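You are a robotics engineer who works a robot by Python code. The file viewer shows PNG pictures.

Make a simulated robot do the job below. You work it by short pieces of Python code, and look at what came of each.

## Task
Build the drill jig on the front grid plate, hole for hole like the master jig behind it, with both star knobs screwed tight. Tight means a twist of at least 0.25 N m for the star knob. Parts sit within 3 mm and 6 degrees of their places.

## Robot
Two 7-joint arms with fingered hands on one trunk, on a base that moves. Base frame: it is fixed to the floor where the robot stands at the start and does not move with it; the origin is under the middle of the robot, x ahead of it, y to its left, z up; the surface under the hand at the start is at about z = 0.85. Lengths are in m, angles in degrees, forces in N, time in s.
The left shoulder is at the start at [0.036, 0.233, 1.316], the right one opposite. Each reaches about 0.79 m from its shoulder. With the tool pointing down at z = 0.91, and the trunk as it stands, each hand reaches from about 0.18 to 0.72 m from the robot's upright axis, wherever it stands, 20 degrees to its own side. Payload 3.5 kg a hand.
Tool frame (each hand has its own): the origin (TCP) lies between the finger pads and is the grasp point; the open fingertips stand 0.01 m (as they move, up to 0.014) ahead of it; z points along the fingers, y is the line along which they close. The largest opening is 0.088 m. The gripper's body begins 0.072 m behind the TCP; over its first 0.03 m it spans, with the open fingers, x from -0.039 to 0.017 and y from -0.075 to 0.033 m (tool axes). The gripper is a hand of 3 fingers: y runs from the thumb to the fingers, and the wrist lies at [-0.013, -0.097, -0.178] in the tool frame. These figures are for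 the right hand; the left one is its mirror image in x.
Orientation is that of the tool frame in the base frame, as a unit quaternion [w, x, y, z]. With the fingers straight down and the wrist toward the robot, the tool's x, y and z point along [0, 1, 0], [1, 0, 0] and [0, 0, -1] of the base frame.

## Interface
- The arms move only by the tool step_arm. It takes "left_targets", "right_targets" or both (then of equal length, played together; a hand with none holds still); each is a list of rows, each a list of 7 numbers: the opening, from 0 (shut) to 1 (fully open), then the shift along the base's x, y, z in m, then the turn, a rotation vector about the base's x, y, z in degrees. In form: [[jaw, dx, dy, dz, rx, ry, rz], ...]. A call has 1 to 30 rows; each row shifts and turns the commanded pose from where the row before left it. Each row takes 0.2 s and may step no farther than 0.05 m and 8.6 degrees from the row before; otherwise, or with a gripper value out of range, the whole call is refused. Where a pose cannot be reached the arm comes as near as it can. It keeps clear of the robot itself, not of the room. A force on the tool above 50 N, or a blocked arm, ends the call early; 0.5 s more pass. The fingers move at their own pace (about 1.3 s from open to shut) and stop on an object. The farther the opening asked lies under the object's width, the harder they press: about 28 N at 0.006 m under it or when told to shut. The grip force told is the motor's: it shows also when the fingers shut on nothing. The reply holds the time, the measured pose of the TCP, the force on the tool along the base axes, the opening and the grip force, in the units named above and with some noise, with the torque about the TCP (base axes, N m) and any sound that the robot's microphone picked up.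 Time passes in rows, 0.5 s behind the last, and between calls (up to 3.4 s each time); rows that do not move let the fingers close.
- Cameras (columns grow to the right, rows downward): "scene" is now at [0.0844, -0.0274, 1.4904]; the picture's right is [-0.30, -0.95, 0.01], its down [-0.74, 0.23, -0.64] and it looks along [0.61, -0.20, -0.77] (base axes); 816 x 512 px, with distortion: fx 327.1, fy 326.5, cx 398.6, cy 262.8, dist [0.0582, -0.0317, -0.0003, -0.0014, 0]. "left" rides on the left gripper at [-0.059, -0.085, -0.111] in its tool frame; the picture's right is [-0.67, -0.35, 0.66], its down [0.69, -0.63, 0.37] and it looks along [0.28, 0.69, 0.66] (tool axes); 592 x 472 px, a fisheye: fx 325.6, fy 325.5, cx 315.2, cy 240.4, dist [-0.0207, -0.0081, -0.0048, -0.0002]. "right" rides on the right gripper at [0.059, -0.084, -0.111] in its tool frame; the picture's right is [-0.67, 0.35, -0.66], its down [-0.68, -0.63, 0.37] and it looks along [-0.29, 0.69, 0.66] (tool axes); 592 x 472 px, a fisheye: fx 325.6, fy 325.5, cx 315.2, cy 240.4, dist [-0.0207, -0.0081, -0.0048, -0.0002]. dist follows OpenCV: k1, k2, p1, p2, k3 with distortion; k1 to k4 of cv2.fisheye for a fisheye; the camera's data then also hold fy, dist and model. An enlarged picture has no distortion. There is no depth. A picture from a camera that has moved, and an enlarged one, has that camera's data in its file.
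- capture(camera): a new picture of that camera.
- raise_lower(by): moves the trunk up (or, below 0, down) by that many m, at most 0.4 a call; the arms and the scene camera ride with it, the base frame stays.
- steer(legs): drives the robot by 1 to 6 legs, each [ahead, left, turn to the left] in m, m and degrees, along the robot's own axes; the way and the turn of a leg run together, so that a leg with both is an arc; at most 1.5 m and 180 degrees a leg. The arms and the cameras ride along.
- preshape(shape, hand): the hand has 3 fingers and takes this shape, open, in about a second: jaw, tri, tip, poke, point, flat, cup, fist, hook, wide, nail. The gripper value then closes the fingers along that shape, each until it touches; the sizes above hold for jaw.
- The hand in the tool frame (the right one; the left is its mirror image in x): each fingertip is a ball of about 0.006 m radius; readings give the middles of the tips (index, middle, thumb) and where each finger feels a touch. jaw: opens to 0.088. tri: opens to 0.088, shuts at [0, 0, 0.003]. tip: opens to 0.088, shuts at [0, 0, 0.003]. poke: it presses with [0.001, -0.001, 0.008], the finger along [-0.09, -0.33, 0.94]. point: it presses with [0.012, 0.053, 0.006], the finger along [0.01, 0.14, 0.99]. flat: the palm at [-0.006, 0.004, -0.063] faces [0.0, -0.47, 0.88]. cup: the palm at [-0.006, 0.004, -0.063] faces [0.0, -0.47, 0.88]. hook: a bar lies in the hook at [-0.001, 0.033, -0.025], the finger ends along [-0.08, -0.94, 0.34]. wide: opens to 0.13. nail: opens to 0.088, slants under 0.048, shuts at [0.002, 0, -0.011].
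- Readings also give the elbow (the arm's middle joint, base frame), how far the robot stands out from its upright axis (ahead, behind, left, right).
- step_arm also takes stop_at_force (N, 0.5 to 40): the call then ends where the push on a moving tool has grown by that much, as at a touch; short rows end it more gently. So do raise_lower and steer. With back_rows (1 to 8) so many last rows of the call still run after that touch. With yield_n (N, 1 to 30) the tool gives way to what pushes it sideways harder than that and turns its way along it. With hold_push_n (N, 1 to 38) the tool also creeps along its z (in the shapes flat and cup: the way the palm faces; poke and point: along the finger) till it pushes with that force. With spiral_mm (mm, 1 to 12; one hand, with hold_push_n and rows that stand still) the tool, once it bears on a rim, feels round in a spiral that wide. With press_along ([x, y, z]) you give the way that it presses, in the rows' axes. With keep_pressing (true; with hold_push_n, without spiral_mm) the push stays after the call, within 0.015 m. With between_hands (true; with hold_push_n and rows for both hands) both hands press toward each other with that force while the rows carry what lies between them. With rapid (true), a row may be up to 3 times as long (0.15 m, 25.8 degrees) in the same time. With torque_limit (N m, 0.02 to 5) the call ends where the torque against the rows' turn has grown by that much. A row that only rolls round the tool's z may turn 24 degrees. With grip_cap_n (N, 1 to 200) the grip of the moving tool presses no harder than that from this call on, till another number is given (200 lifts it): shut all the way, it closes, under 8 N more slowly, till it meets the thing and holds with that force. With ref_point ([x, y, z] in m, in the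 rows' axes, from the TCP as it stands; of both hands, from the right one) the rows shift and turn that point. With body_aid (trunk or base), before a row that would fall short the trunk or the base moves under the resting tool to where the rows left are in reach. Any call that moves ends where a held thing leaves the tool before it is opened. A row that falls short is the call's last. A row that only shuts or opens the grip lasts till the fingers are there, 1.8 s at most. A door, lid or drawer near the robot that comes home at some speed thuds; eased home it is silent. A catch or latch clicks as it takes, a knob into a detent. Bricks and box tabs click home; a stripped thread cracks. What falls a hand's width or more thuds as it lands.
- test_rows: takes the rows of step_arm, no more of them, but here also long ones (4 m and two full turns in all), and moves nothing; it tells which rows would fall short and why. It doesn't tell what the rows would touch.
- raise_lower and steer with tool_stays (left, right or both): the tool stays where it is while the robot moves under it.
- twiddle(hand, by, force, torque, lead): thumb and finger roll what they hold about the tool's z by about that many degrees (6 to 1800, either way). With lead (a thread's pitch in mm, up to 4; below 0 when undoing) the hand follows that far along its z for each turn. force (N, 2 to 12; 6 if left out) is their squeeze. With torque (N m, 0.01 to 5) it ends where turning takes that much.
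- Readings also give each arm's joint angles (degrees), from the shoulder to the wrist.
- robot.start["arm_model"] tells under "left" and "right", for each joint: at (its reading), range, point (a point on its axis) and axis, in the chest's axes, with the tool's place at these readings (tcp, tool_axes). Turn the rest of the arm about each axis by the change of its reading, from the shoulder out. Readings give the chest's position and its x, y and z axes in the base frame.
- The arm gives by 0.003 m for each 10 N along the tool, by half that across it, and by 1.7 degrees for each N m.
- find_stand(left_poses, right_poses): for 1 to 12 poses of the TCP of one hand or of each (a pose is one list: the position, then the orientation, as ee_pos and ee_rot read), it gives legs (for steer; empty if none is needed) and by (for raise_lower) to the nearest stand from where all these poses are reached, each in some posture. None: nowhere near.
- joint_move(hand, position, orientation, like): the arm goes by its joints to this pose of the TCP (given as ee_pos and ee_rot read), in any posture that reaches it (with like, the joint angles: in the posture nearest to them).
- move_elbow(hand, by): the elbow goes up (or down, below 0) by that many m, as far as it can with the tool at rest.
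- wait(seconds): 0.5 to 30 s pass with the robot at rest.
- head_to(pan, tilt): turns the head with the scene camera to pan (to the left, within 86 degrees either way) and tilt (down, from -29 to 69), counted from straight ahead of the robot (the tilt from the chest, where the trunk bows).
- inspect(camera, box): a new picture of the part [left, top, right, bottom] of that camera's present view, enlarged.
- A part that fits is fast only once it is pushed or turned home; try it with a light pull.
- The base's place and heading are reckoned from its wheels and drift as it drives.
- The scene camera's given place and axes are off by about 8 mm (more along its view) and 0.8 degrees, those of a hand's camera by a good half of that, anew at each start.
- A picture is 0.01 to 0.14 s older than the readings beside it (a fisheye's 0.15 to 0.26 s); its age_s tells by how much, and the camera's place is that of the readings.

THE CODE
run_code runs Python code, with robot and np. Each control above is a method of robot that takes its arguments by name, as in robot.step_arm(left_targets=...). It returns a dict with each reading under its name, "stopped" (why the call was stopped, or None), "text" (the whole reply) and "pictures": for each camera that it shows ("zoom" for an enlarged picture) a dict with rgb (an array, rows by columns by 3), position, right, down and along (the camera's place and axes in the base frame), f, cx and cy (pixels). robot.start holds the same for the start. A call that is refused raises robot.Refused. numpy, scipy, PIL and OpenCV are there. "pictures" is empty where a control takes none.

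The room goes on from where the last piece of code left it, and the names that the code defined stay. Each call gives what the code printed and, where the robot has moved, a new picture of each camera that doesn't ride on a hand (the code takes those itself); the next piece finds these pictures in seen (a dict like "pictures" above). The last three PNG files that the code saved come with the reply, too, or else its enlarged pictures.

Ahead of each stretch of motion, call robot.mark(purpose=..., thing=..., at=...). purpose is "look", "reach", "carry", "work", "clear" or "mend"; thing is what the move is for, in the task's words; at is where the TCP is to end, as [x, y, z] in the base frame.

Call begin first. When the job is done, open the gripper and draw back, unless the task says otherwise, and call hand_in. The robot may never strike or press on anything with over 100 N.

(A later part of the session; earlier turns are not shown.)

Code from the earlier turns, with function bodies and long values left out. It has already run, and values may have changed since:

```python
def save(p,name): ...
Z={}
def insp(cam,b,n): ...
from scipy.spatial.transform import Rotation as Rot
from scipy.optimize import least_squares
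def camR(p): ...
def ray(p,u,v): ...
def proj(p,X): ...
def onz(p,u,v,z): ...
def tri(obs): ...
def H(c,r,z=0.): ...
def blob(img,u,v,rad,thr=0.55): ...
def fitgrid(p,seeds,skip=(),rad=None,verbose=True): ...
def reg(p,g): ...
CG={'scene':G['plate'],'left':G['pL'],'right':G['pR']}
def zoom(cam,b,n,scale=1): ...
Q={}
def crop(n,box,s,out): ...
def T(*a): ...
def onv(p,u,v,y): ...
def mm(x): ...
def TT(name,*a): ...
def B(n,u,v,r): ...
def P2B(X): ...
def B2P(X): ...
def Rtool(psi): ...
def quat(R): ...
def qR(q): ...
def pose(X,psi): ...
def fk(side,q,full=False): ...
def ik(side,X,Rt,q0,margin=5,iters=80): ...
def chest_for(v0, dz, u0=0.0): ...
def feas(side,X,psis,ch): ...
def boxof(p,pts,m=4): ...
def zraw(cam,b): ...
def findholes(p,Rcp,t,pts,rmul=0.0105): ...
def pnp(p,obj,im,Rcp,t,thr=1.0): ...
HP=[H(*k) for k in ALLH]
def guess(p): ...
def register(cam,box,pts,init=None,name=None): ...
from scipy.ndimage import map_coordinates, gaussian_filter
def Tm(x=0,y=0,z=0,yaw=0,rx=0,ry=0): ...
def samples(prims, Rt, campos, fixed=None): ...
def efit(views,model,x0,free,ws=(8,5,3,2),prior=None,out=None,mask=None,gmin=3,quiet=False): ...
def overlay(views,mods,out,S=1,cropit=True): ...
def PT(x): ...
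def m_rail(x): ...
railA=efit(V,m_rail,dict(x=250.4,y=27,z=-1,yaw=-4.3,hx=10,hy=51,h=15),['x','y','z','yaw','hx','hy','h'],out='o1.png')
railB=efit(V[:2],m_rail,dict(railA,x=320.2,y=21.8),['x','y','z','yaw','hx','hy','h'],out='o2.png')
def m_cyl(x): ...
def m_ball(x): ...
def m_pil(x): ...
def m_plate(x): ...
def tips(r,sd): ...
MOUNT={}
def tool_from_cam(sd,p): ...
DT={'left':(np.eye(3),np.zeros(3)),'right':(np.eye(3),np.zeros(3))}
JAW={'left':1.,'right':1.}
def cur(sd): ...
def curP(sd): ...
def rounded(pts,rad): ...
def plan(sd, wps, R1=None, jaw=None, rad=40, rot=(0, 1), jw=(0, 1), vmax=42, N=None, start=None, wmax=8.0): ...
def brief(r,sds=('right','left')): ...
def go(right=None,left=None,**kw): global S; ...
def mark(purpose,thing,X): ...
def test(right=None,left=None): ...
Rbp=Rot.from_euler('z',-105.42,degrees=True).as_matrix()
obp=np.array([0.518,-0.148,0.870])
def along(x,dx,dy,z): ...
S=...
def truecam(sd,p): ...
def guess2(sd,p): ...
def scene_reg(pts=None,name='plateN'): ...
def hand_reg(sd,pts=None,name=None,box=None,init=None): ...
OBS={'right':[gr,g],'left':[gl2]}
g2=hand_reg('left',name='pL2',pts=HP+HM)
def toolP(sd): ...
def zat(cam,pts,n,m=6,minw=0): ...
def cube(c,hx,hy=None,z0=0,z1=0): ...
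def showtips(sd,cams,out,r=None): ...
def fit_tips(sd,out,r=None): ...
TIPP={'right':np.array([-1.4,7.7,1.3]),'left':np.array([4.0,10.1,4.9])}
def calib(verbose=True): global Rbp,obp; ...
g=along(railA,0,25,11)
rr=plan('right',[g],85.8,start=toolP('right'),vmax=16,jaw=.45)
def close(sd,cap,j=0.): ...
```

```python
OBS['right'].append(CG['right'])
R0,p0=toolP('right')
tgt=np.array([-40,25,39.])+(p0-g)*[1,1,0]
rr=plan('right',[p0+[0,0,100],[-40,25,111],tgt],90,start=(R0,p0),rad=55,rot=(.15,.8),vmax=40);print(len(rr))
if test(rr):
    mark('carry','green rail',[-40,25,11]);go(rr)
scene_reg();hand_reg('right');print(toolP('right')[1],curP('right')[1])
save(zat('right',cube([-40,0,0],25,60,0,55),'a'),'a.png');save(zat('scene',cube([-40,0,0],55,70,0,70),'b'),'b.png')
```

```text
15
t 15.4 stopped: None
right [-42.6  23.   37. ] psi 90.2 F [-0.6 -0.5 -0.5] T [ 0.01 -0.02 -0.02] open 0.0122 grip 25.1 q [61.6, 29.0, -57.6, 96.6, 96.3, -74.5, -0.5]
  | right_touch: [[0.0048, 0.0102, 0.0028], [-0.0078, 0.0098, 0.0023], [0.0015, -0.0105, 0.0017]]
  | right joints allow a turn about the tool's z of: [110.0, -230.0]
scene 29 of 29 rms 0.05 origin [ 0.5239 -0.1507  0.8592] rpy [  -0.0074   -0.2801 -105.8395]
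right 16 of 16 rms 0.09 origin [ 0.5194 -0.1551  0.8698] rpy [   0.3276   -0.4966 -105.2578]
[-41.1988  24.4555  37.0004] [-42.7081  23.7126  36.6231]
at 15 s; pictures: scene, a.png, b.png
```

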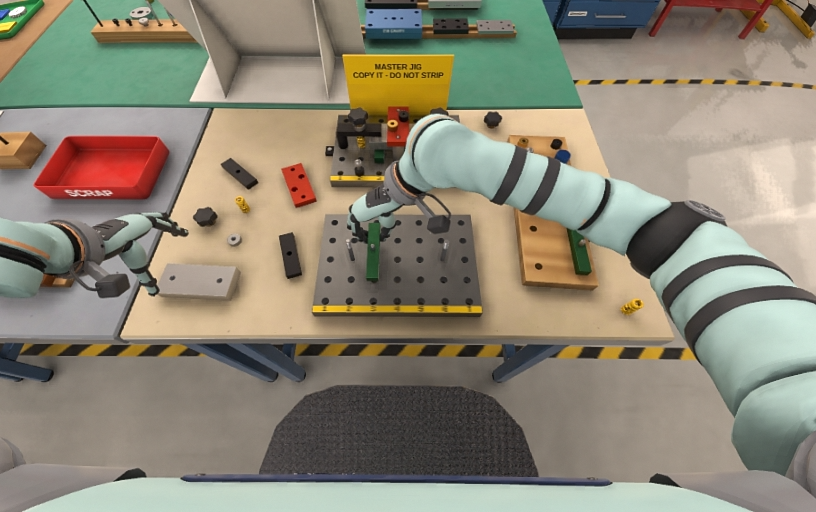

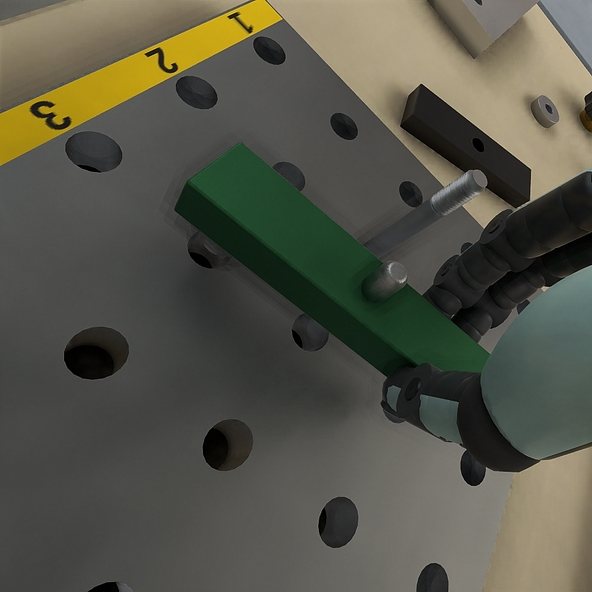

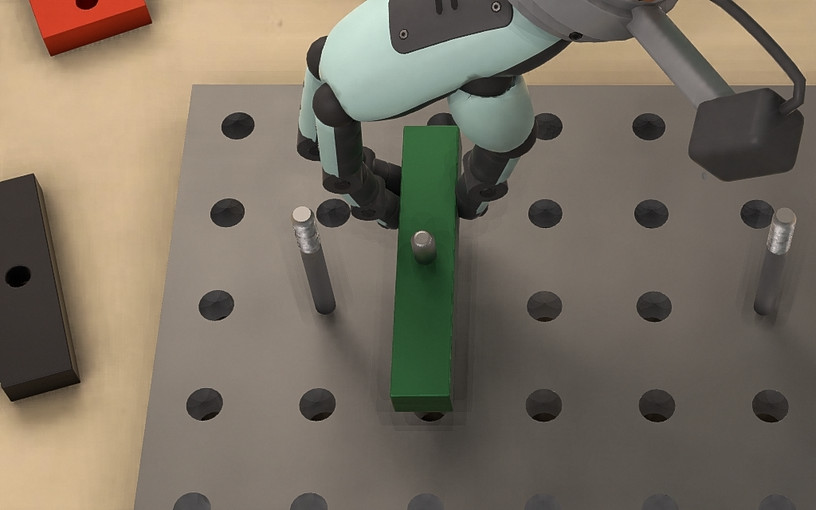

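```python
OBS['right'].append(CG['right'])
RAIL=dict(hx=9.85,hy=51.9,h=14)
x=efit([Q['a'],Q['b']],m_rail,dict(RAIL,x=-41,y=0,z=24,yaw=0,rx=2,ry=0),['x','y','z','yaw','rx','ry'],ws=(16,10,6,3,2),out='o1.png')
```

```text
{'x': -40.85, 'y': -0.25, 'z': 24.64, 'yaw': -0.8, 'rx': 5.35, 'ry': -0.21} inl 109 / 140
at 15 s; pictures: o1.png
```

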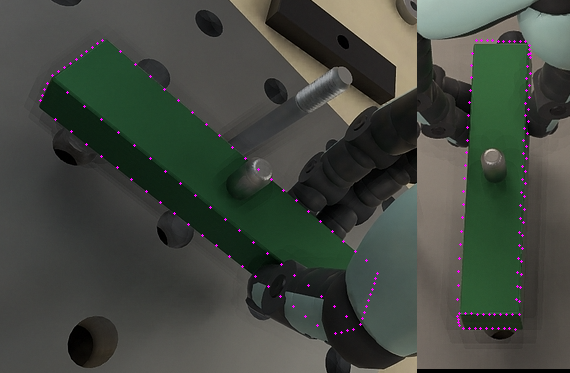

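```python
def fingermask(sd):
    # drop model points that the hand hides: test the sight line against capsules round the fingers
    R,t=toolP(sd);tl=np.array(S[sd+'_fingertips'])*1000;sg=1 if sd=='right' else -1
    caps=[]
    for i in range(2):
        k=np.array([tl[i,0],max(tl[i,1]+10,30),-32]);caps+=[(tl[i],k,8.5),(k,np.array([tl[i,0],22,-68]),10)]
    j=np.array([0,min(tl[2,1]-12,-26),-12]);caps+=[(tl[2],j,9),(j,np.array([0,-38,-50]),11),(np.array([0,-36,-55]),np.array([0,-30,-90]),17),(np.array([0,15,-72]),np.array([0,-50,-125]),24)]
    pts=np.vstack([np.c_[np.linspace(a,b,8)@R.T+t,np.full(8,r)] for a,b,r in caps])/1000
    def m(v,P,uv):
        c=np.array(v['position']);d=P-c;L=np.linalg.norm(d,axis=1);d=d/L[:,None];w=pts[:,:3]-c;s=d@w.T
        dist=np.sqrt(np.maximum(0,(w**2).sum(1)[None]-s**2))
        return ~((dist<pts[None,:,3])&(s<L[:,None]+0.002)).any(1)
    return m
zat('scene',cube([-40,0,20],15,52,0,26),'b',m=2);zat('right',cube([-40,-15,20],12,40,0,20),'a',m=2)
x=efit([Q['a'],Q['b']],m_rail,dict(x,ry=0),['x','y','z','yaw','rx','ry'],ws=(6,4,3,2),out='o1.png',mask=fingermask('right'))
x2=efit([Q['a'],Q['b']],m_rail,dict(x,ry=2,x=-41.3),['x','y','z','yaw','rx','ry'],ws=(6,4,3,2),out='o2.png',mask=fingermask('right'))
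save(Z['b'],'b.png')
```

```text
{'x': -40.83, 'y': -0.16, 'z': 24.7, 'yaw': -0.88, 'rx': 5.52, 'ry': -0.14} inl 76 / 95
{'x': -40.85, 'y': -0.16, 'z': 24.68, 'yaw': -0.87, 'rx': 5.53, 'ry': -0.1} inl 76 / 98
at 15 s; pictures: o1.png, o2.png, b.png
```

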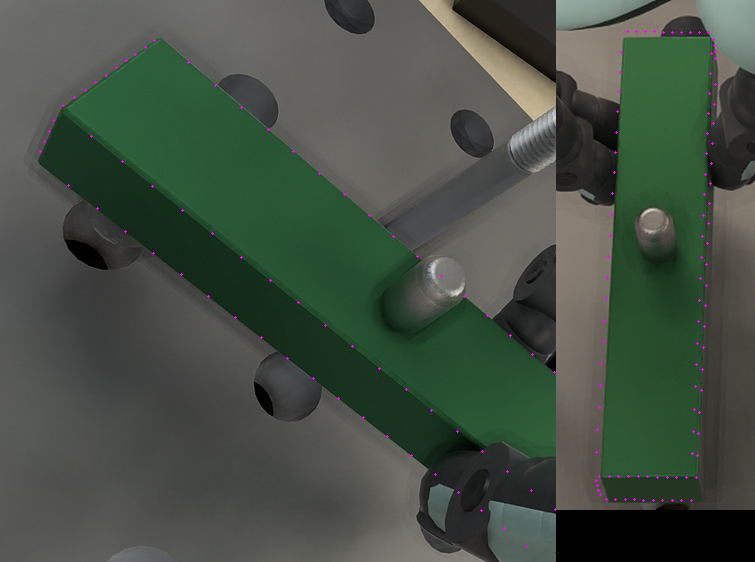

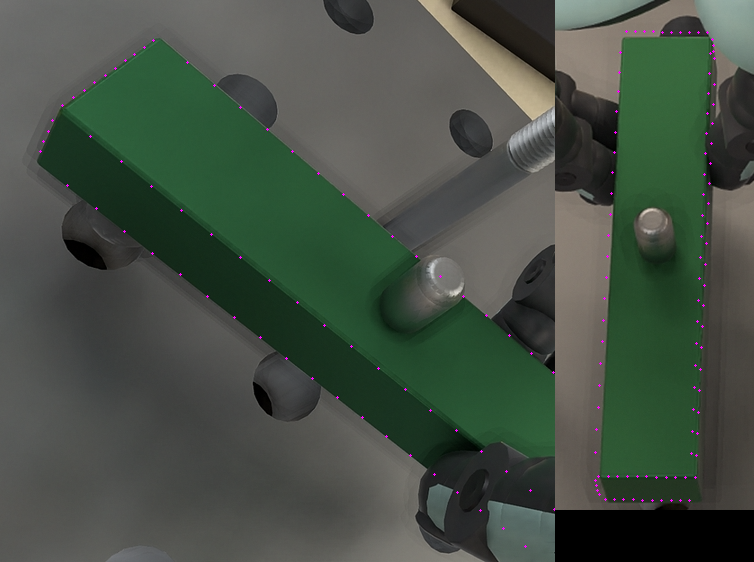

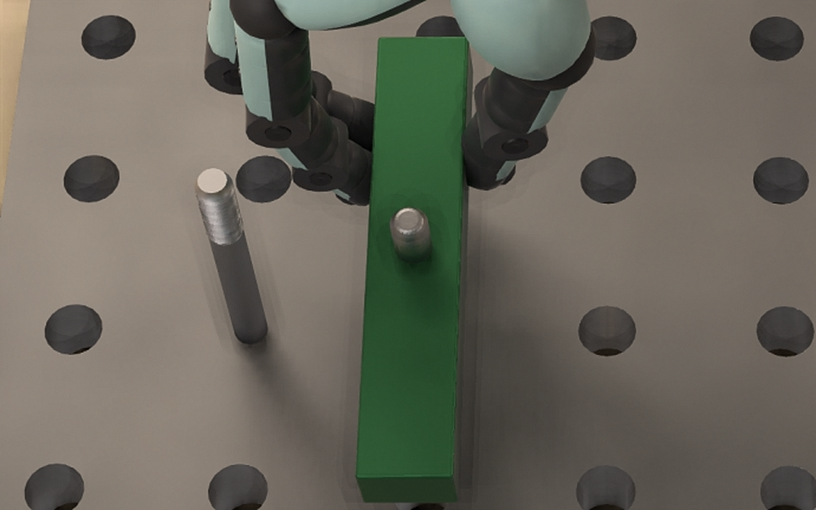

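```python
def efit(views,model,x0,free,ws=(3,2,1.2,.7),prior=None,out=None,mask=None,gmin=4,quiet=False):
    # ws in mm
    x=dict(x0);ims=[gaussian_filter(v['rgb'].astype(float),(0.8,0.8,0)) for v in views]
    for wm in ws:
        obs=[]
        for v,im in zip(views,ims):
            P,D,vis=samples(*model(x),v['position']);uv=proj(v,P);tg=proj(v,P+D*1e-4)-uv;tg/=np.linalg.norm(tg,axis=1)[:,None];n=np.c_[-tg[:,1],tg[:,0]]
            k=v['f']/1000/np.median((P-v['position'])@np.array(v['along']));w=max(2,wm*k)
            s=np.arange(-np.ceil(w)-1,np.ceil(w)+1.01,.25);prof=np.zeros((len(P),len(s),3))
            for o in(-2,0,2):
                q=uv[:,None]+n[:,None]*s[None,:,None]+o*tg[:,None]
                prof+=np.stack([map_coordinates(im[...,c],[q[...,1],q[...,0]],order=1,mode='nearest') for c in range(3)],-1)/3
            prof=80*np.log(prof+25)
            g=np.linalg.norm(prof[:,8:]-prof[:,:-8],axis=2);sm=s[4:-4];j=(g*np.exp(-.5*(sm/w)**2)).argmax(1);i=np.arange(len(j))
            for _ in range(6):
                jp=np.minimum(j+1,len(sm)-1);jm=np.maximum(j-1,0);j=np.where(g[i,jp]>g[i,j],jp,np.where(g[i,jm]>g[i,j],jm,j))
            gm=g[i,j];h,wd=im.shape[:2]
            ok=vis&(gm>gmin)&(j>0)&(j<len(sm)-1)&(uv[:,0]>3)&(uv[:,0]<wd-4)&(uv[:,1]>3)&(uv[:,1]<h-4)
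            if mask is not None: ok&=mask(v,P,uv)
            obs.append((ok,uv+n*sm[j][:,None],n,np.minimum(1,gm/20),k))
        def res(y,split=False):
            xx=dict(x);xx.update(zip(free,y));r=[]
            for v,(ok,q,n,wt,k) in zip(views,obs):
                P,_,_=samples(*model(xx),v['position']);r.append((((proj(v,P)-q)*n).sum(1)/k*(1 if split else wt))[ok])
            if split: return r
            if prior: r+=[np.repeat((xx[kk]-x0[kk])/sg*.3/2,4) for kk,sg in prior.items() if kk in free]
            return np.concatenate(r)
        so=least_squares(res,[x[k] for k in free],loss='cauchy',f_scale=max(.2,wm/4));x.update(zip(free,map(float,so.x)))
    if not quiet: print({k:round(float(x[k]),2) for k in free},'inl',[(int((np.abs(r)<.3).sum()),len(r)) for r in res(so.x,True)])
    if out: overlay(views,[model(x)],out)
    return x
RAIL=dict(hx=9.9,hy=51.9,h=14)
F6=['x','y','z','yaw','rx','ry']
x=efit([Q['a'],Q['b']],m_rail,dict(x,**RAIL),F6,out='o1.png',mask=fingermask('right'))
x2=efit([Q['a'],Q['b']],m_rail,dict(x,x=-40,z=23.5,rx=3,yaw=-1),F6,out='o2.png',mask=fingermask('right'))
```

```text
{'x': -41.32, 'y': -0.27, 'z': 24.57, 'yaw': 0.06, 'rx': 4.67, 'ry': 4.47} inl [(38, 42), (57, 81)]
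{'x': -41.33, 'y': -0.27, 'z': 24.57, 'yaw': 0.08, 'rx': 4.66, 'ry': 4.54} inl [(38, 41), (61, 82)]
at 15 s; pictures: o1.png, o2.png
```

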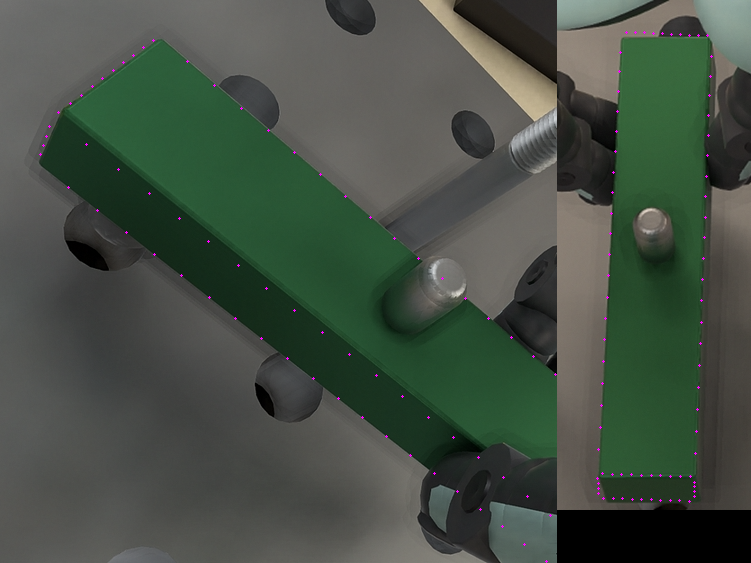

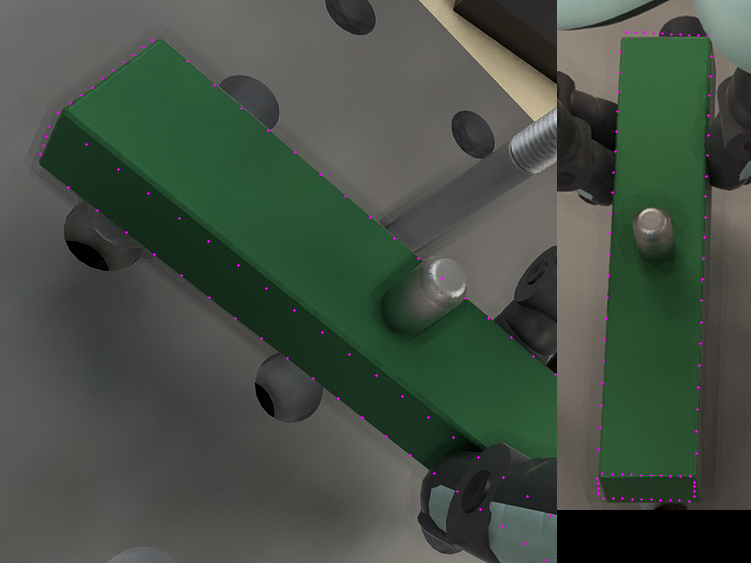

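```python
scene_reg();hand_reg('right');print(toolP('right')[1],curP('right')[1])
zat('scene',cube([-40,0,20],15,52,0,26),'b',m=2);zat('right',cube([-40,-15,20],12,40,0,20),'a',m=2)
x=efit([Q['a'],Q['b']],m_rail,dict(x,x=-40,z=24.5,rx=5,ry=0,yaw=-1),F6,out='o1.png',mask=fingermask('right'))
x2=efit([Q['a'],Q['b']],m_rail,dict(x,ry=-2),F6,out='o2.png',mask=fingermask('right'))
```

```text
scene 29 of 29 rms 0.05 origin [ 0.5239 -0.1507  0.8592] rpy [  -0.0083   -0.2816 -105.8398]
right 16 of 16 rms 0.09 origin [ 0.5194 -0.1551  0.8698] rpy [   0.321    -0.4997 -105.2573]
[-41.1964  24.4508  37.004 ] [-42.7081  23.7126  36.6231]
{'x': -41.33, 'y': -0.28, 'z': 24.54, 'yaw': 0.07, 'rx': 4.65, 'ry': 4.54} inl [(38, 42), (61, 82)]
{'x': -41.33, 'y': -0.28, 'z': 24.57, 'yaw': 0.07, 'rx': 4.68, 'ry': 4.48} inl [(38, 42), (59, 82)]
at 15 s; pictures: o1.png, o2.png
```

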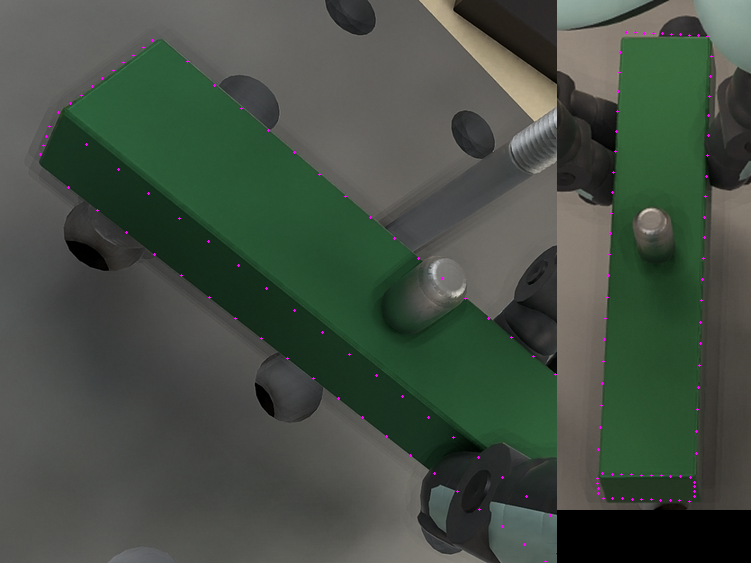

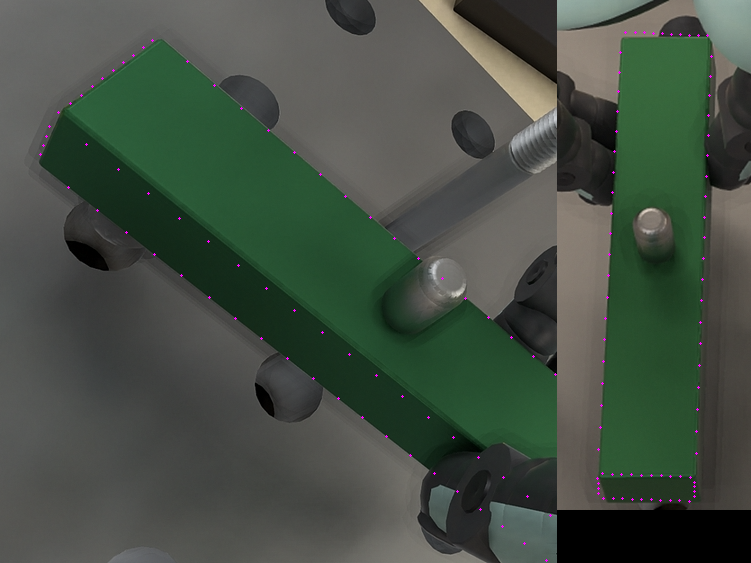

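```python
S=robot.wait(seconds=0.5);brief(S,['right'])
scene_reg();hand_reg('right');print(toolP('right')[1],curP('right')[1])
zat('scene',cube([-40,0,20],15,52,0,26),'b',m=2);zat('right',cube([-40,-15,20],12,40,0,20),'a',m=2)
x=efit([Q['a'],Q['b']],m_rail,dict(x,x=-40,z=24.5,rx=4,ry=0,yaw=-1),F6,out='o1.png',mask=fingermask('right'))
```

```text
t 15.9 stopped: None
right [-42.6  23.1  37. ] psi 90.2 F [ 0.4  0.4 -0.5] T [ 0.01  0.   -0.02] open 0.0122 grip 25.3 q [61.6, 29.0, -57.5, 96.6, 96.3, -74.5, -0.5]
  | left_mean force: [0.16, 0.24, -0.06]
  | right_mean force: [0.21, -0.17, -1.04]
  | right_touch: [[0.0045, 0.0091, 0.0029], [-0.0077, 0.0095, 0.0036], [0.0014, -0.0103, 0.0018]]
scene 30 of 30 rms 0.09 origin [ 0.524  -0.1508  0.8592] rpy [   0.0065   -0.2753 -105.8274]
right 16 of 16 rms 0.1 origin [ 0.5196 -0.1548  0.87  ] rpy [   0.307    -0.5071 -105.2416]
[-40.9037  24.4206  36.9818] [-42.7063  23.83    36.7126]
{'x': -41.09, 'y': -0.27, 'z': 24.44, 'yaw': 0.04, 'rx': 4.67, 'ry': 3.87} inl [(39, 50), (58, 84)]
at 16 s; pictures: scene, o1.png
```

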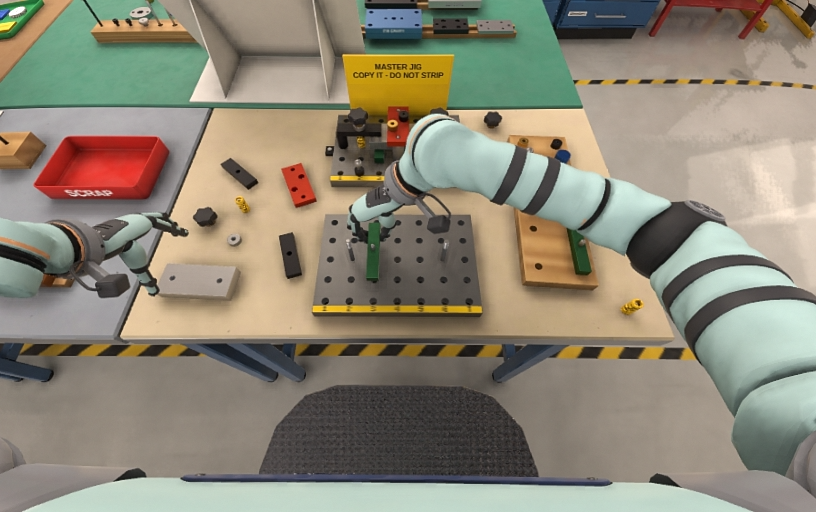

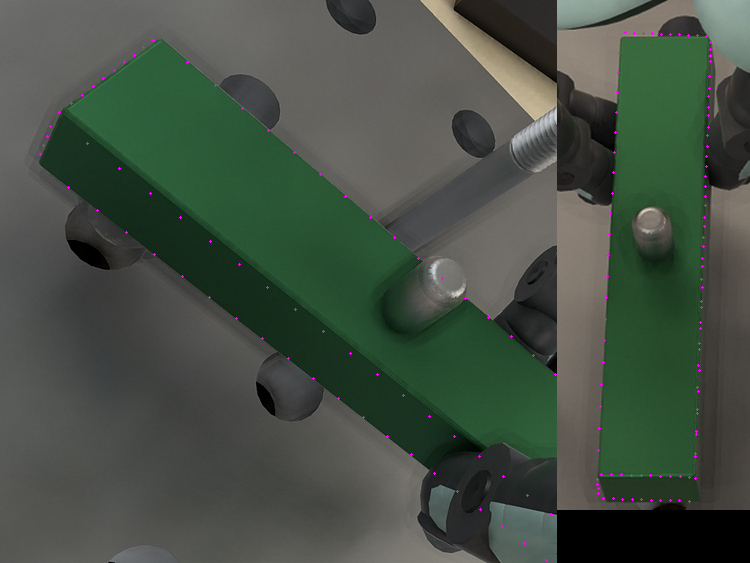

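```python
save(Z['a'],'a.png');save(Z['b'],'b.png');print(Z['a']['f'],Z['b']['f'],mm(Q['a']['position']),mm(Q['b']['position']))
```

```text
889.3 2605.7 [ 35.7 -33.  146.6] [   5.5 -284.1  511.7]
at 16 s; pictures: a.png, b.png
```

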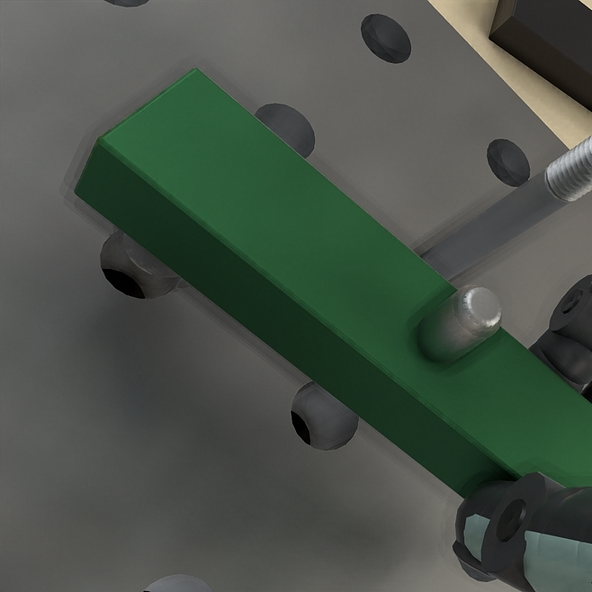

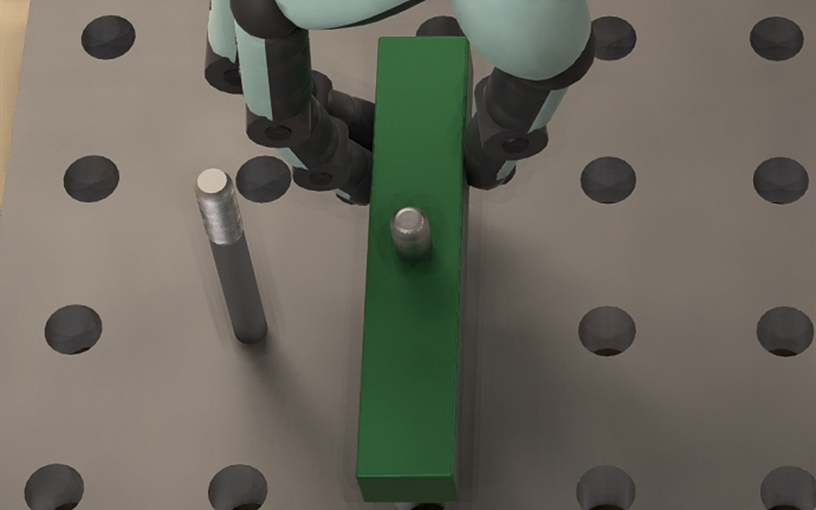

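```python
TT('FL top',('a',195,67),('b',357,476));TT('FR top',('a',100,139),('b',453,476));TT('FR bot',('a',73,192),('b',457,501));TT('pin',('a',482,304),('b',407,218))
TT('check hole 2B',('a',285,132),('b',238,492))
ob=[('a',(-1,-1,1),(195,67)),('a',(1,-1,1),(100,139)),('a',(1,-1,0),(73,192)),('b',(-1,-1,1),(357,476)),('b',(1,-1,1),(453,476)),('b',(1,-1,0),(457,501)),('b',(-1,-1,0),(362,501)),('b',(-1,1,1),(378.5,37.5)),('b',(1,1,1),(465,37.5)),('a',(0,0,26/14),(482,304)),('b',(0,0,26/14),(407,218))]
def rs(y):
    R,t=Tm(*y[:6]);return np.concatenate([proj(Q[n],R@(np.array(c)*[y[6],y[7],14])/1000+t)[0]-uv for n,c,uv in ob])
so=least_squares(rs,[-40,0,24,0,4,0,10,52]);print(so.x,np.round(so.fun,1))
```

```text
FL top [-50.2 -53.1  34.6] [0.4, 0.4]
FR top [-30.8 -53.1  34.9] [0.6, 0.6]
FR bot [-30.7 -52.   20.4] [0.4, 0.4]
pin [-40.6  -2.8  52.3] [0.0, 0.0]
check hole 2B [-80.  -40.   -0.2] [0.6, 0.6]
[-40.1709  -0.5783  24.9499  -0.2507   4.4844  -1.9044   9.6669  51.4437] [-0.8  0.7 -3.2 -1.  -1.2 -0.9 -2.3 -2.2 -3.5 -2.9 -1.1 -3.4  1.4 -2.7 -1.7 -0.8 -0.3 -2.  -3.5  2.1 -1.5  2.7]
at 16 s; pictures: none, as the robot has not moved
```

```python
for n,c in[('a','right'),('b','scene')]:
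    obj,im=findholes(Z[n],*CG[c][:2],HP)
    for X,uv in zip(obj,im): print(n,mm(X),uv-proj(Q[n],X)[0])
    print({k:v for k,v in Z[n].items() if k!='rgb'})
overlay([Q['a'],Q['b']],[([('circ',0,0,0,6.5,'all')],(np.eye(3),X)) for X in HP]+[([('circ',0,0,62,3,'all'),('side',0,0,0,62,4)],(np.eye(3),np.array([-.08,0,0])))],'o1.png',cropit=False)
```

```text
a [-120.    0.    0.] [0.9478 0.7761]
{'position': array([ 0.478 , -0.1791,  1.0167]), 'right': array([0.7378, 0.1603, 0.6557]), 'down': array([ 0.4955, -0.7882, -0.3648]), 'along': array([ 0.4583,  0.5941, -0.661 ]), 'f': 889.3, 'cx': 592.2, 'cy': 245.7, 'age_s': 0.205}
b [-120.    0.    0.] [1.0587 1.1909]
b [-120.   40.    0.] [1.1106 0.9727]
b [-80.  40.   0.] [1.189  0.9987]
b [0. 0. 0.] [1.0786 1.4944]
b [ 0. 40.  0.] [1.2551 1.0685]
{'position': array([ 0.2498, -0.0762,  1.3709]), 'right': array([-0.2679, -0.9635,  0.0012]), 'down': array([-0.8473,  0.235 , -0.4763]), 'along': array([ 0.4586, -0.1286, -0.8793]), 'f': 2605.7, 'cx': 615.4, 'cy': 356.7, 'age_s': 0.02}
at 16 s; pictures: o1.png
```

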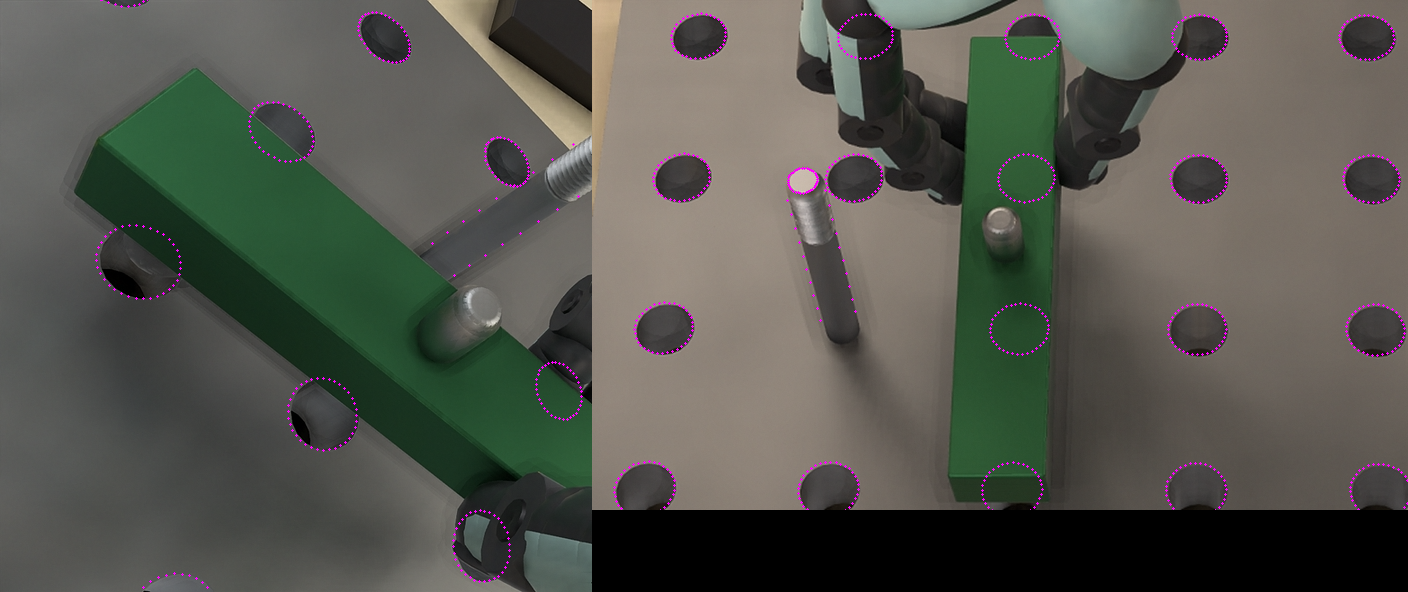

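```python
def zraw(cam,b):
    p=dict(robot.inspect(camera=cam,box=[int(round(x)) for x in b])['pictures']['zoom']);p['cx']-=.5;p['cy']-=.5;return p
def zat(cam,pts,n,m=6):
    p=zraw(cam,boxof(Q[cam+'N'],np.array(pts)/1000,m));Z[n]=p;Q[n]=reg(p,CG[cam]);return Q[n]
def m_rail(x): return [('box',9.75,51.7,.2,13.85),('side',0,0,17,25,3.9),('circ',0,0,26,2.9,'far')],PT(x)
scene_reg();hand_reg('right');print(toolP('right')[1],curP('right')[1])
zat('scene',cube([-40,0,20],15,52,0,26),'b',m=2);zat('right',cube([-40,-15,20],12,40,0,25),'a',m=2)
for n,c in[('a','right'),('b','scene')]:
    obj,im=findholes(Z[n],*CG[c][:2],HP);print(n,(im-proj(Q[n],obj)).mean(0))
x=efit([Q['a'],Q['b']],m_rail,dict(x=-40.2,y=-.6,z=24.9,rx=4.5,ry=-1,yaw=-.3),F6,ws=(1.5,1,.7),out='o1.png',mask=fingermask('right'))
```

```text
scene 29 of 29 rms 0.05 origin [ 0.5236 -0.151   0.859 ] rpy [  -0.0233   -0.3102 -105.8548]
right 16 of 16 rms 0.09 origin [ 0.52  -0.155  0.87 ] rpy [   0.3649   -0.4482 -105.2741]
[-41.021   24.0542  36.892 ] [-42.7063  23.83    36.7126]
a [0.3416 0.3866]
b [-0.0443 -0.0092]
{'x': -40.12, 'y': -0.57, 'z': 25.24, 'yaw': -0.28, 'rx': 4.57, 'ry': -1.15} inl [(75, 92), (93, 118)]
at 16 s; pictures: o1.png
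```

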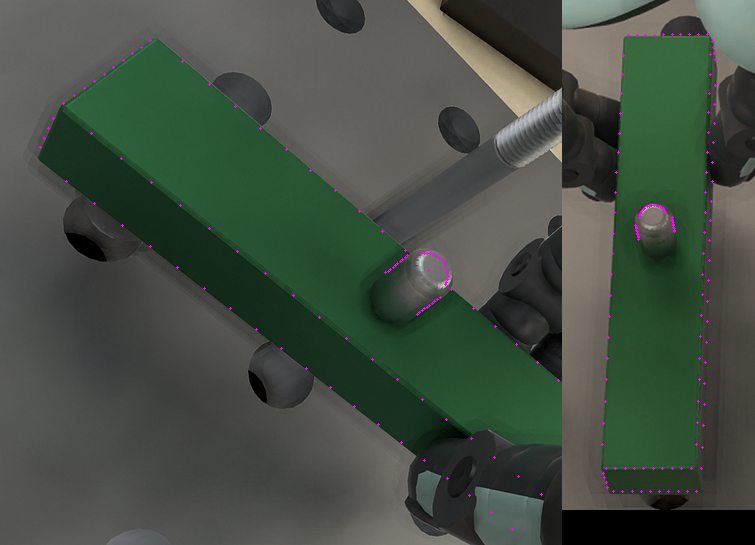

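```python
def aligned(sd,x,dst,start=None):
    R0,p0=start or toolP(sd);Rp,tp=PT(x);Rd,td=PT(dst);dl=Rd@Rp.T
    return dl@R0,td*1000+dl@(p0-tp*1000)
def down_rows(sd,d,step=4.):
    n=max(1,int(np.ceil(abs(d)/step)));return [[JAW[sd],0,0,-d/n/1000,0,0,0]]*n
def insert(sd,x,dst,zpre,over=1.5,force=6,step=4.,**kw):
    R0,p0=toolP(sd);R1,p1=aligned(sd,x,dict(dst,z=zpre))
    rows=plan(sd,[p1],R1,start=(R0,p0),vmax=5,wmax=2.5)+down_rows(sd,zpre-dst['z']+over,step)
    r=go(**{sd:rows},stop_at_force=force,**kw)
    print('expected TCP at seat',p1-[0,0,zpre-dst['z']]+(curP0-p0));return r
curP0=curP('right')[1]
mark('carry','green rail',[-40,25,11])
insert('right',x,dict(x=-40,y=0,z=0,yaw=0),18)
def measure(sd,model,x0,free,cs,ch=None,ws=(2.5,1.5,1,.7),out='o1.png',prior=None,rereg=True,extra=()):
    global curP0
    if rereg: scene_reg();hand_reg(sd)
    curP0=curP(sd)[1]
    vs=[zat(sd,ch if ch is not None else cs,'a',m=3),zat('scene',cs,'b',m=2)]+list(extra)
    return efit(vs,model,x0,free,ws=ws,out=out,mask=fingermask(sd),prior=prior)
x=measure('right',m_rail,dict(x=-40,y=0,z=0,rx=0,ry=0,yaw=0),F6,cube([-40,0,0],15,52,0,26),cube([-40,-15,0],12,40,0,25))
```

```text
t 18.3 stopped: stopped in row 7 (right hand): the force on the tool changed by as much as was asked; the commanded pose now lies on the row's line, as far along as the tool got
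right [-41.7  25.1  12.2] psi 90.5 F [0.2 0.6 0.4] T [0.02 0.01 0.02] open 0.0124 grip 24.8 q [59.4, 27.0, -57.4, 90.3, 100.4, -73.6, -6.7]
  | right_touch: [[0.0052, 0.0087, 0.0033], [-0.0093, 0.0101, 0.0037], [0.0007, -0.0109, 0.0022]]
  | right joints allow a turn about the tool's z of: [120.0, -230.0]
  | stopped in row 7 (right hand): the force on the tool changed by as much as was asked; the commanded pose now lies on the row's line, as far along as the tool got
expected TCP at seat [-42.4716  25.2452   9.4918]
scene 29 of 29 rms 0.14 origin [ 0.5236 -0.1511  0.8589] rpy [  -0.0002   -0.3375 -105.873 ]
right 13 of 14 rms 0.12 origin [ 0.5193 -0.157   0.8697] rpy [   0.3988   -0.5575 -105.4167]
{'x': -40.17, 'y': 0.49, 'z': 1.14, 'yaw': -0.27, 'rx': 0.24, 'ry': 0.35} inl [(76, 91), (97, 125)]
at 18 s; pictures: scene, o1.png
```

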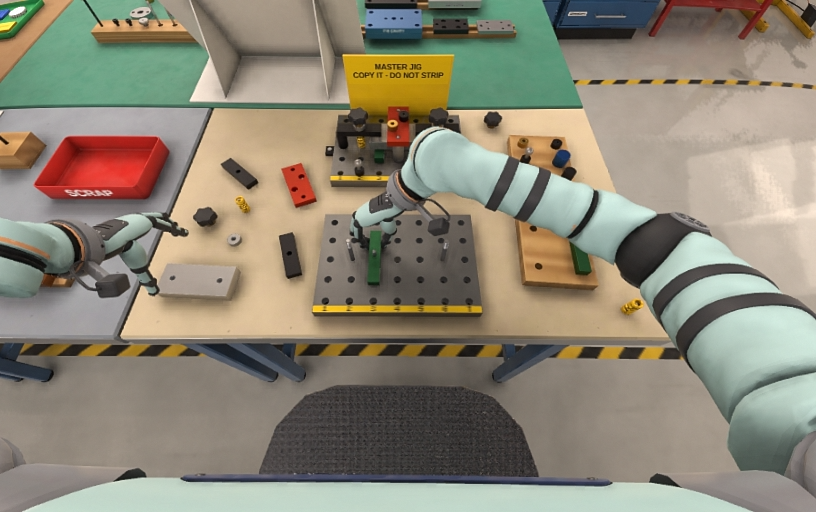

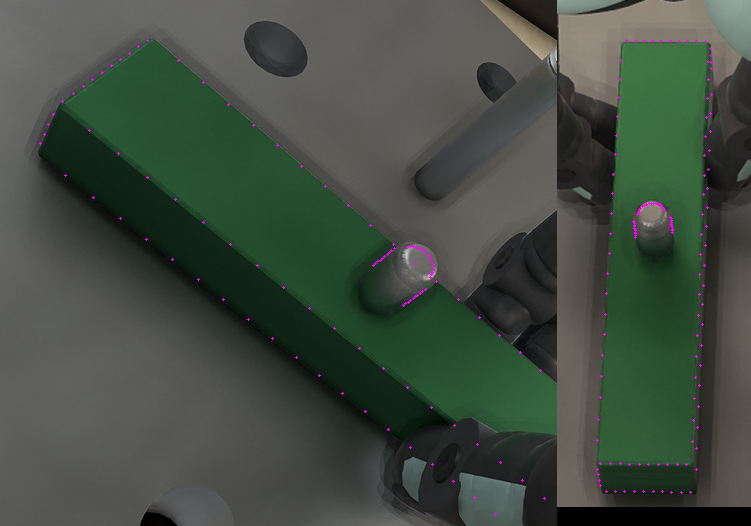

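```python
mark('work','green rail',[-40,25,10])
go([[0,0,0,0,0,0,0]]*3,hold_push_n=10)
x=measure('right',m_rail,dict(x=-40,y=0,z=0,rx=0,ry=0,yaw=0),F6,cube([-40,0,0],15,52,0,26),cube([-40,-15,0],12,40,0,25))
print(toolP('right')[1])
```

```text
t 19.1 stopped: None
right [-41.9  25.   11.9] psi 90.3 F [ 0.4 -0.2  8.2] T [0.08 0.02 0.  ] open 0.0125 grip 25.0 q [59.3, 26.9, -57.4, 90.0, 100.3, -73.4, -7.0]
  | left_mean force: [-0.31, -0.17, 0.12]
  | right_mean force: [0.61, 0.07, 5.98]
  | right_touch: [[0.0052, 0.0089, 0.0028], [-0.009, 0.0099, 0.0057], [0.0006, -0.0109, 0.003]]
  | right joints allow a turn about the tool's z of: [120.0, -230.0]
scene 29 of 29 rms 0.12 origin [ 0.5236 -0.151   0.8589] rpy [   0.0023   -0.327  -105.8702]
right 14 of 14 rms 0.22 origin [ 0.5192 -0.1569  0.8697] rpy [   0.4184   -0.5185 -105.4297]
{'x': -40.27, 'y': 0.53, 'z': 1.06, 'yaw': -0.22, 'rx': 0.09, 'ry': 0.05} inl [(75, 92), (107, 127)]
[-41.0784  25.9903  10.6958]
at 19 s; pictures: scene, o1.png
```

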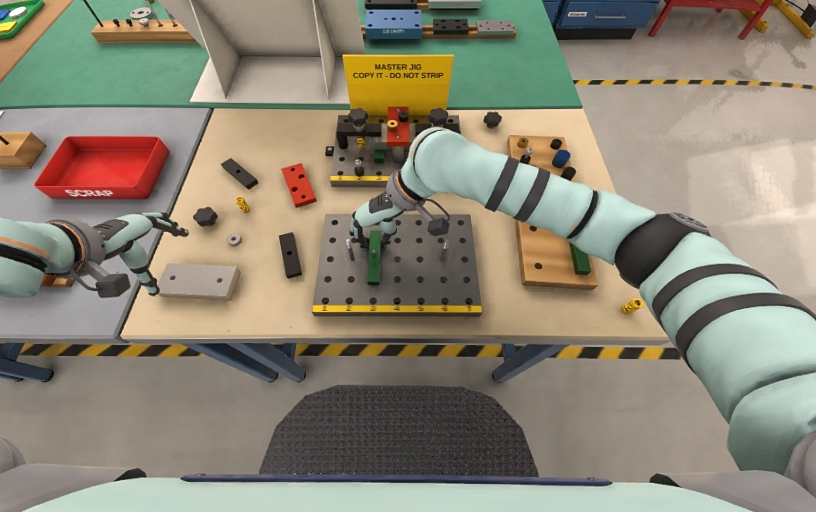

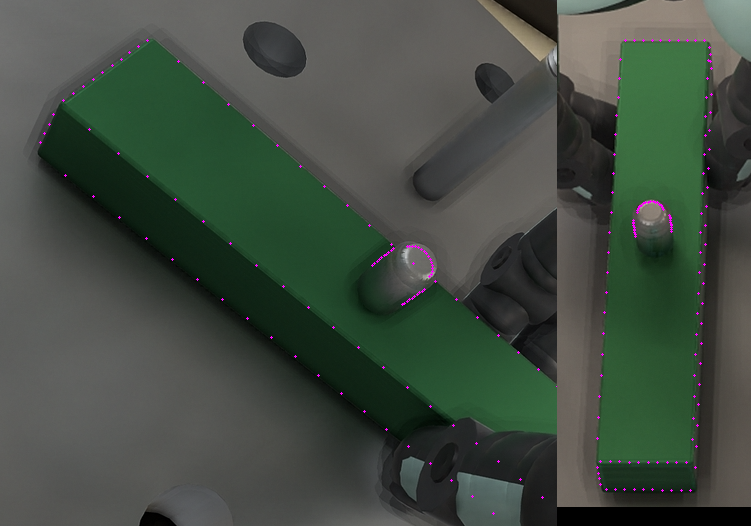

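```python
def m_rail(x): return [('box',9.75,51.7,.3,14.85),('side',0,0,18,26,3.9),('circ',0,0,27,2.9,'far')],PT(x)
def release(sd,j,up=0.):
    return go(**{sd:[[j,0,0,up/1000,0,0,0]]})
mark('clear','green rail',[-40,25,80])
release('right',.42,up=1.5)
hand_reg('right');R0,p0=toolP('right');print(p0)
g=along(railB,0,24,11.5)
rr=plan('right',[p0+[0,3,80],g+[0,0,80],g],85.8,start=(R0,p0),rad=45,rot=(.05,.75),jaw=.47,vmax=42);print(len(rr))
if test(rr):
    mark('reach','green rail',g);go(rr)
hand_reg('right');print(toolP('right')[1],g)
```

```text
t 19.7 stopped: None
right [-42.1  25.   12. ] psi 90.4 F [-0.9 -0.1  6.5] T [ 0.03 -0.06  0.02] open 0.0173 grip 0.0 q [59.5, 26.9, -57.4, 90.0, 100.4, -73.5, -6.8]
  | right_touch: [[0.0046, 0.0091, 0.003], [-0.0093, 0.0117, 0.0063], [-0.0005, -0.0147, 0.0075]]
  | right joints allow a turn about the tool's z of: [120.0, -230.0]
right 13 of 14 rms 0.13 origin [ 0.5197 -0.1548  0.8715] rpy [   0.2727   -0.5418 -105.3998]
[-41.2666  25.9733  10.4595]
16
t 23.8 stopped: None
right [322.7  45.3   9.7] psi 86.0 F [0.2 1.3 4.6] T [ 0.01  0.21 -0.05] open 0.0404 grip 0.0 q [34.0, 67.3, -33.8, 89.8, 131.3, -83.5, -48.2]
  | right_touch: [[0.0076, 0.0271, 0.0102], [-0.0067, 0.0254, 0.0099], -]
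  | right joints allow a turn about the tool's z of: [150.0, -200.0]
right 21 of 21 rms 0.03 origin [ 0.5199 -0.1549  0.8657] rpy [   0.356    -0.6188 -105.4615]
[324.2345  44.7516  10.4967] [322.1299  46.2226  11.5   ]
at 24 s; pictures: scene, 185_zoom.png, 189_zoom.png
```

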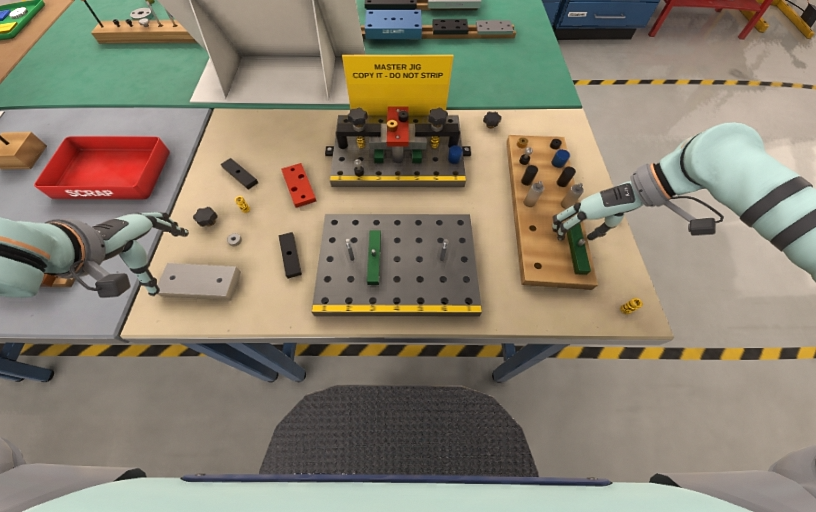

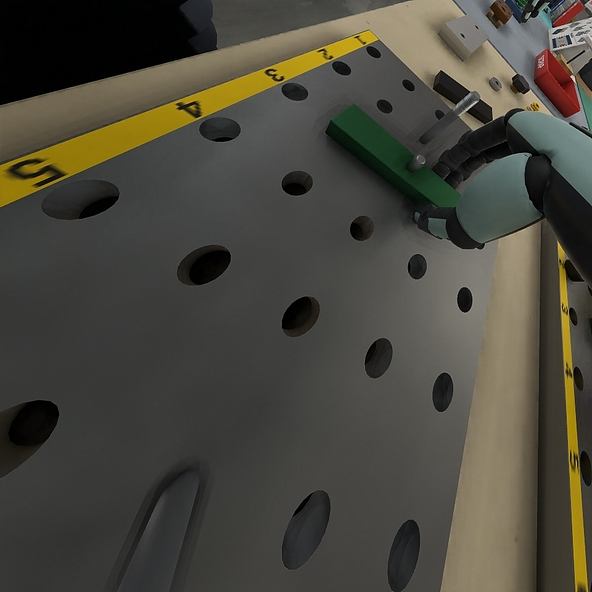

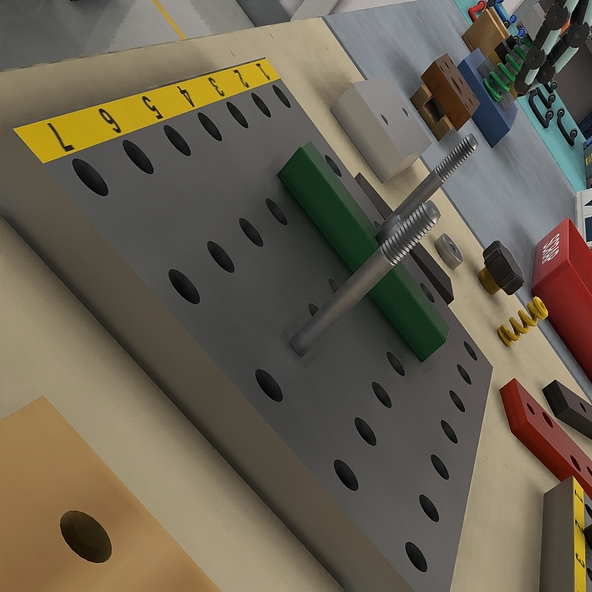

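```python
OBS['right'].append(CG['right'])
def row(sd,d,j=None,rv=(0,0,0)): return [JAW[sd] if j is None else j,*[float(v) for v in Rbp@np.array(d,float)/1000],*[float(v) for v in Rbp@np.array(rv,float)]]
def cmdP(sd,vis=True):
    # commanded pose: the seen pose plus what the arm gives under the present load
    R,p=toolP(sd) if vis else curP(sd);F=Rbp.T@np.array(S.get(sd+'_mean force',S[sd+'_ft_force']))
    if np.linalg.norm(F)<2: F=F*0
    return R,p-F*[.15,.15,.3]
go([row('right',[-1.6,1.2,3],.42),row('right',[0,0,0],0)],grip_cap_n=28);print(S['right_fingertips'])
hand_reg('right');R0,p0=toolP('right');print(p0,g)
tgt=np.array([40,24,38.5])+(p0-g)*[1,1,0]
rr=plan('right',[p0+[0,0,100],[40,24,111],tgt],90,start=(R0,p0),rad=50,rot=(.15,.8),vmax=40);print(len(rr))
if test(rr) and S['right_opening']>.008:
    mark('carry','green rail',[40,24,11]);go(rr+[row('right',[0,0,0])])
    x=measure('right',m_rail,dict(x=40,y=0,z=25,rx=4,ry=0,yaw=0),F6,cube([40,0,22],15,52,0,28),cube([40,-15,22],12,40,0,27),ws=(4,2.5,1.5,1,.7))
```

```text
t 24.9 stopped: None
right [322.6  47.5  11.6] psi 86.0 F [-0.8  2.7  0.3] T [ 0.04  0.   -0.14] open 0.0201 grip 28.1 q [34.2, 67.4, -34.0, 90.0, 131.1, -83.5, -47.7]
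  | right_touch: [[0.0075, 0.0119, 0.0013], [-0.009, 0.0116, 0.0025], [0.0013, -0.0079, 0.0009]]
  | right joints allow a turn about the tool's z of: [150.0, -200.0]
[[0.0078, 0.0152, 0.0019], [-0.0086, 0.0163, 0.0025], [0.0016, -0.0122, 0.0013]]
right 21 of 21 rms 0.03 origin [ 0.5217 -0.1549  0.8673] rpy [   0.3246   -0.5936 -105.4138]
[323.4782  45.7122  10.6663] [322.1299  46.2226  11.5   ]
15
t 28.4 stopped: None
right [38.6 25.2 39.5] psi 89.6 F [ 0.1  0.7 -0.9] T [ 0.04  0.   -0.01] open 0.0167 grip 27.4 q [56.6, 41.5, -54.1, 104.1, 102.2, -74.9, -6.3]
  | right_touch: [[0.0014, 0.0141, 0.003], [-0.0075, 0.0098, -0.0004], [0.0049, -0.0071, 0.0013]]
  | right joints allow a turn about the tool's z of: [110.0, -230.0]
scene 32 of 32 rms 0.05 origin [ 0.5236 -0.151   0.859 ] rpy [  -0.0296   -0.3021 -105.8589]
right 19 of 19 rms 0.09 origin [ 0.5193 -0.1553  0.8682] rpy [   0.354    -0.5685 -105.3867]
{'x': 39.22, 'y': 0.36, 'z': 25.54, 'yaw': -5.21, 'rx': 11.1, 'ry': 1.27} inl [(12, 18), (27, 46)]
at 28 s; pictures: scene, o1.png
```

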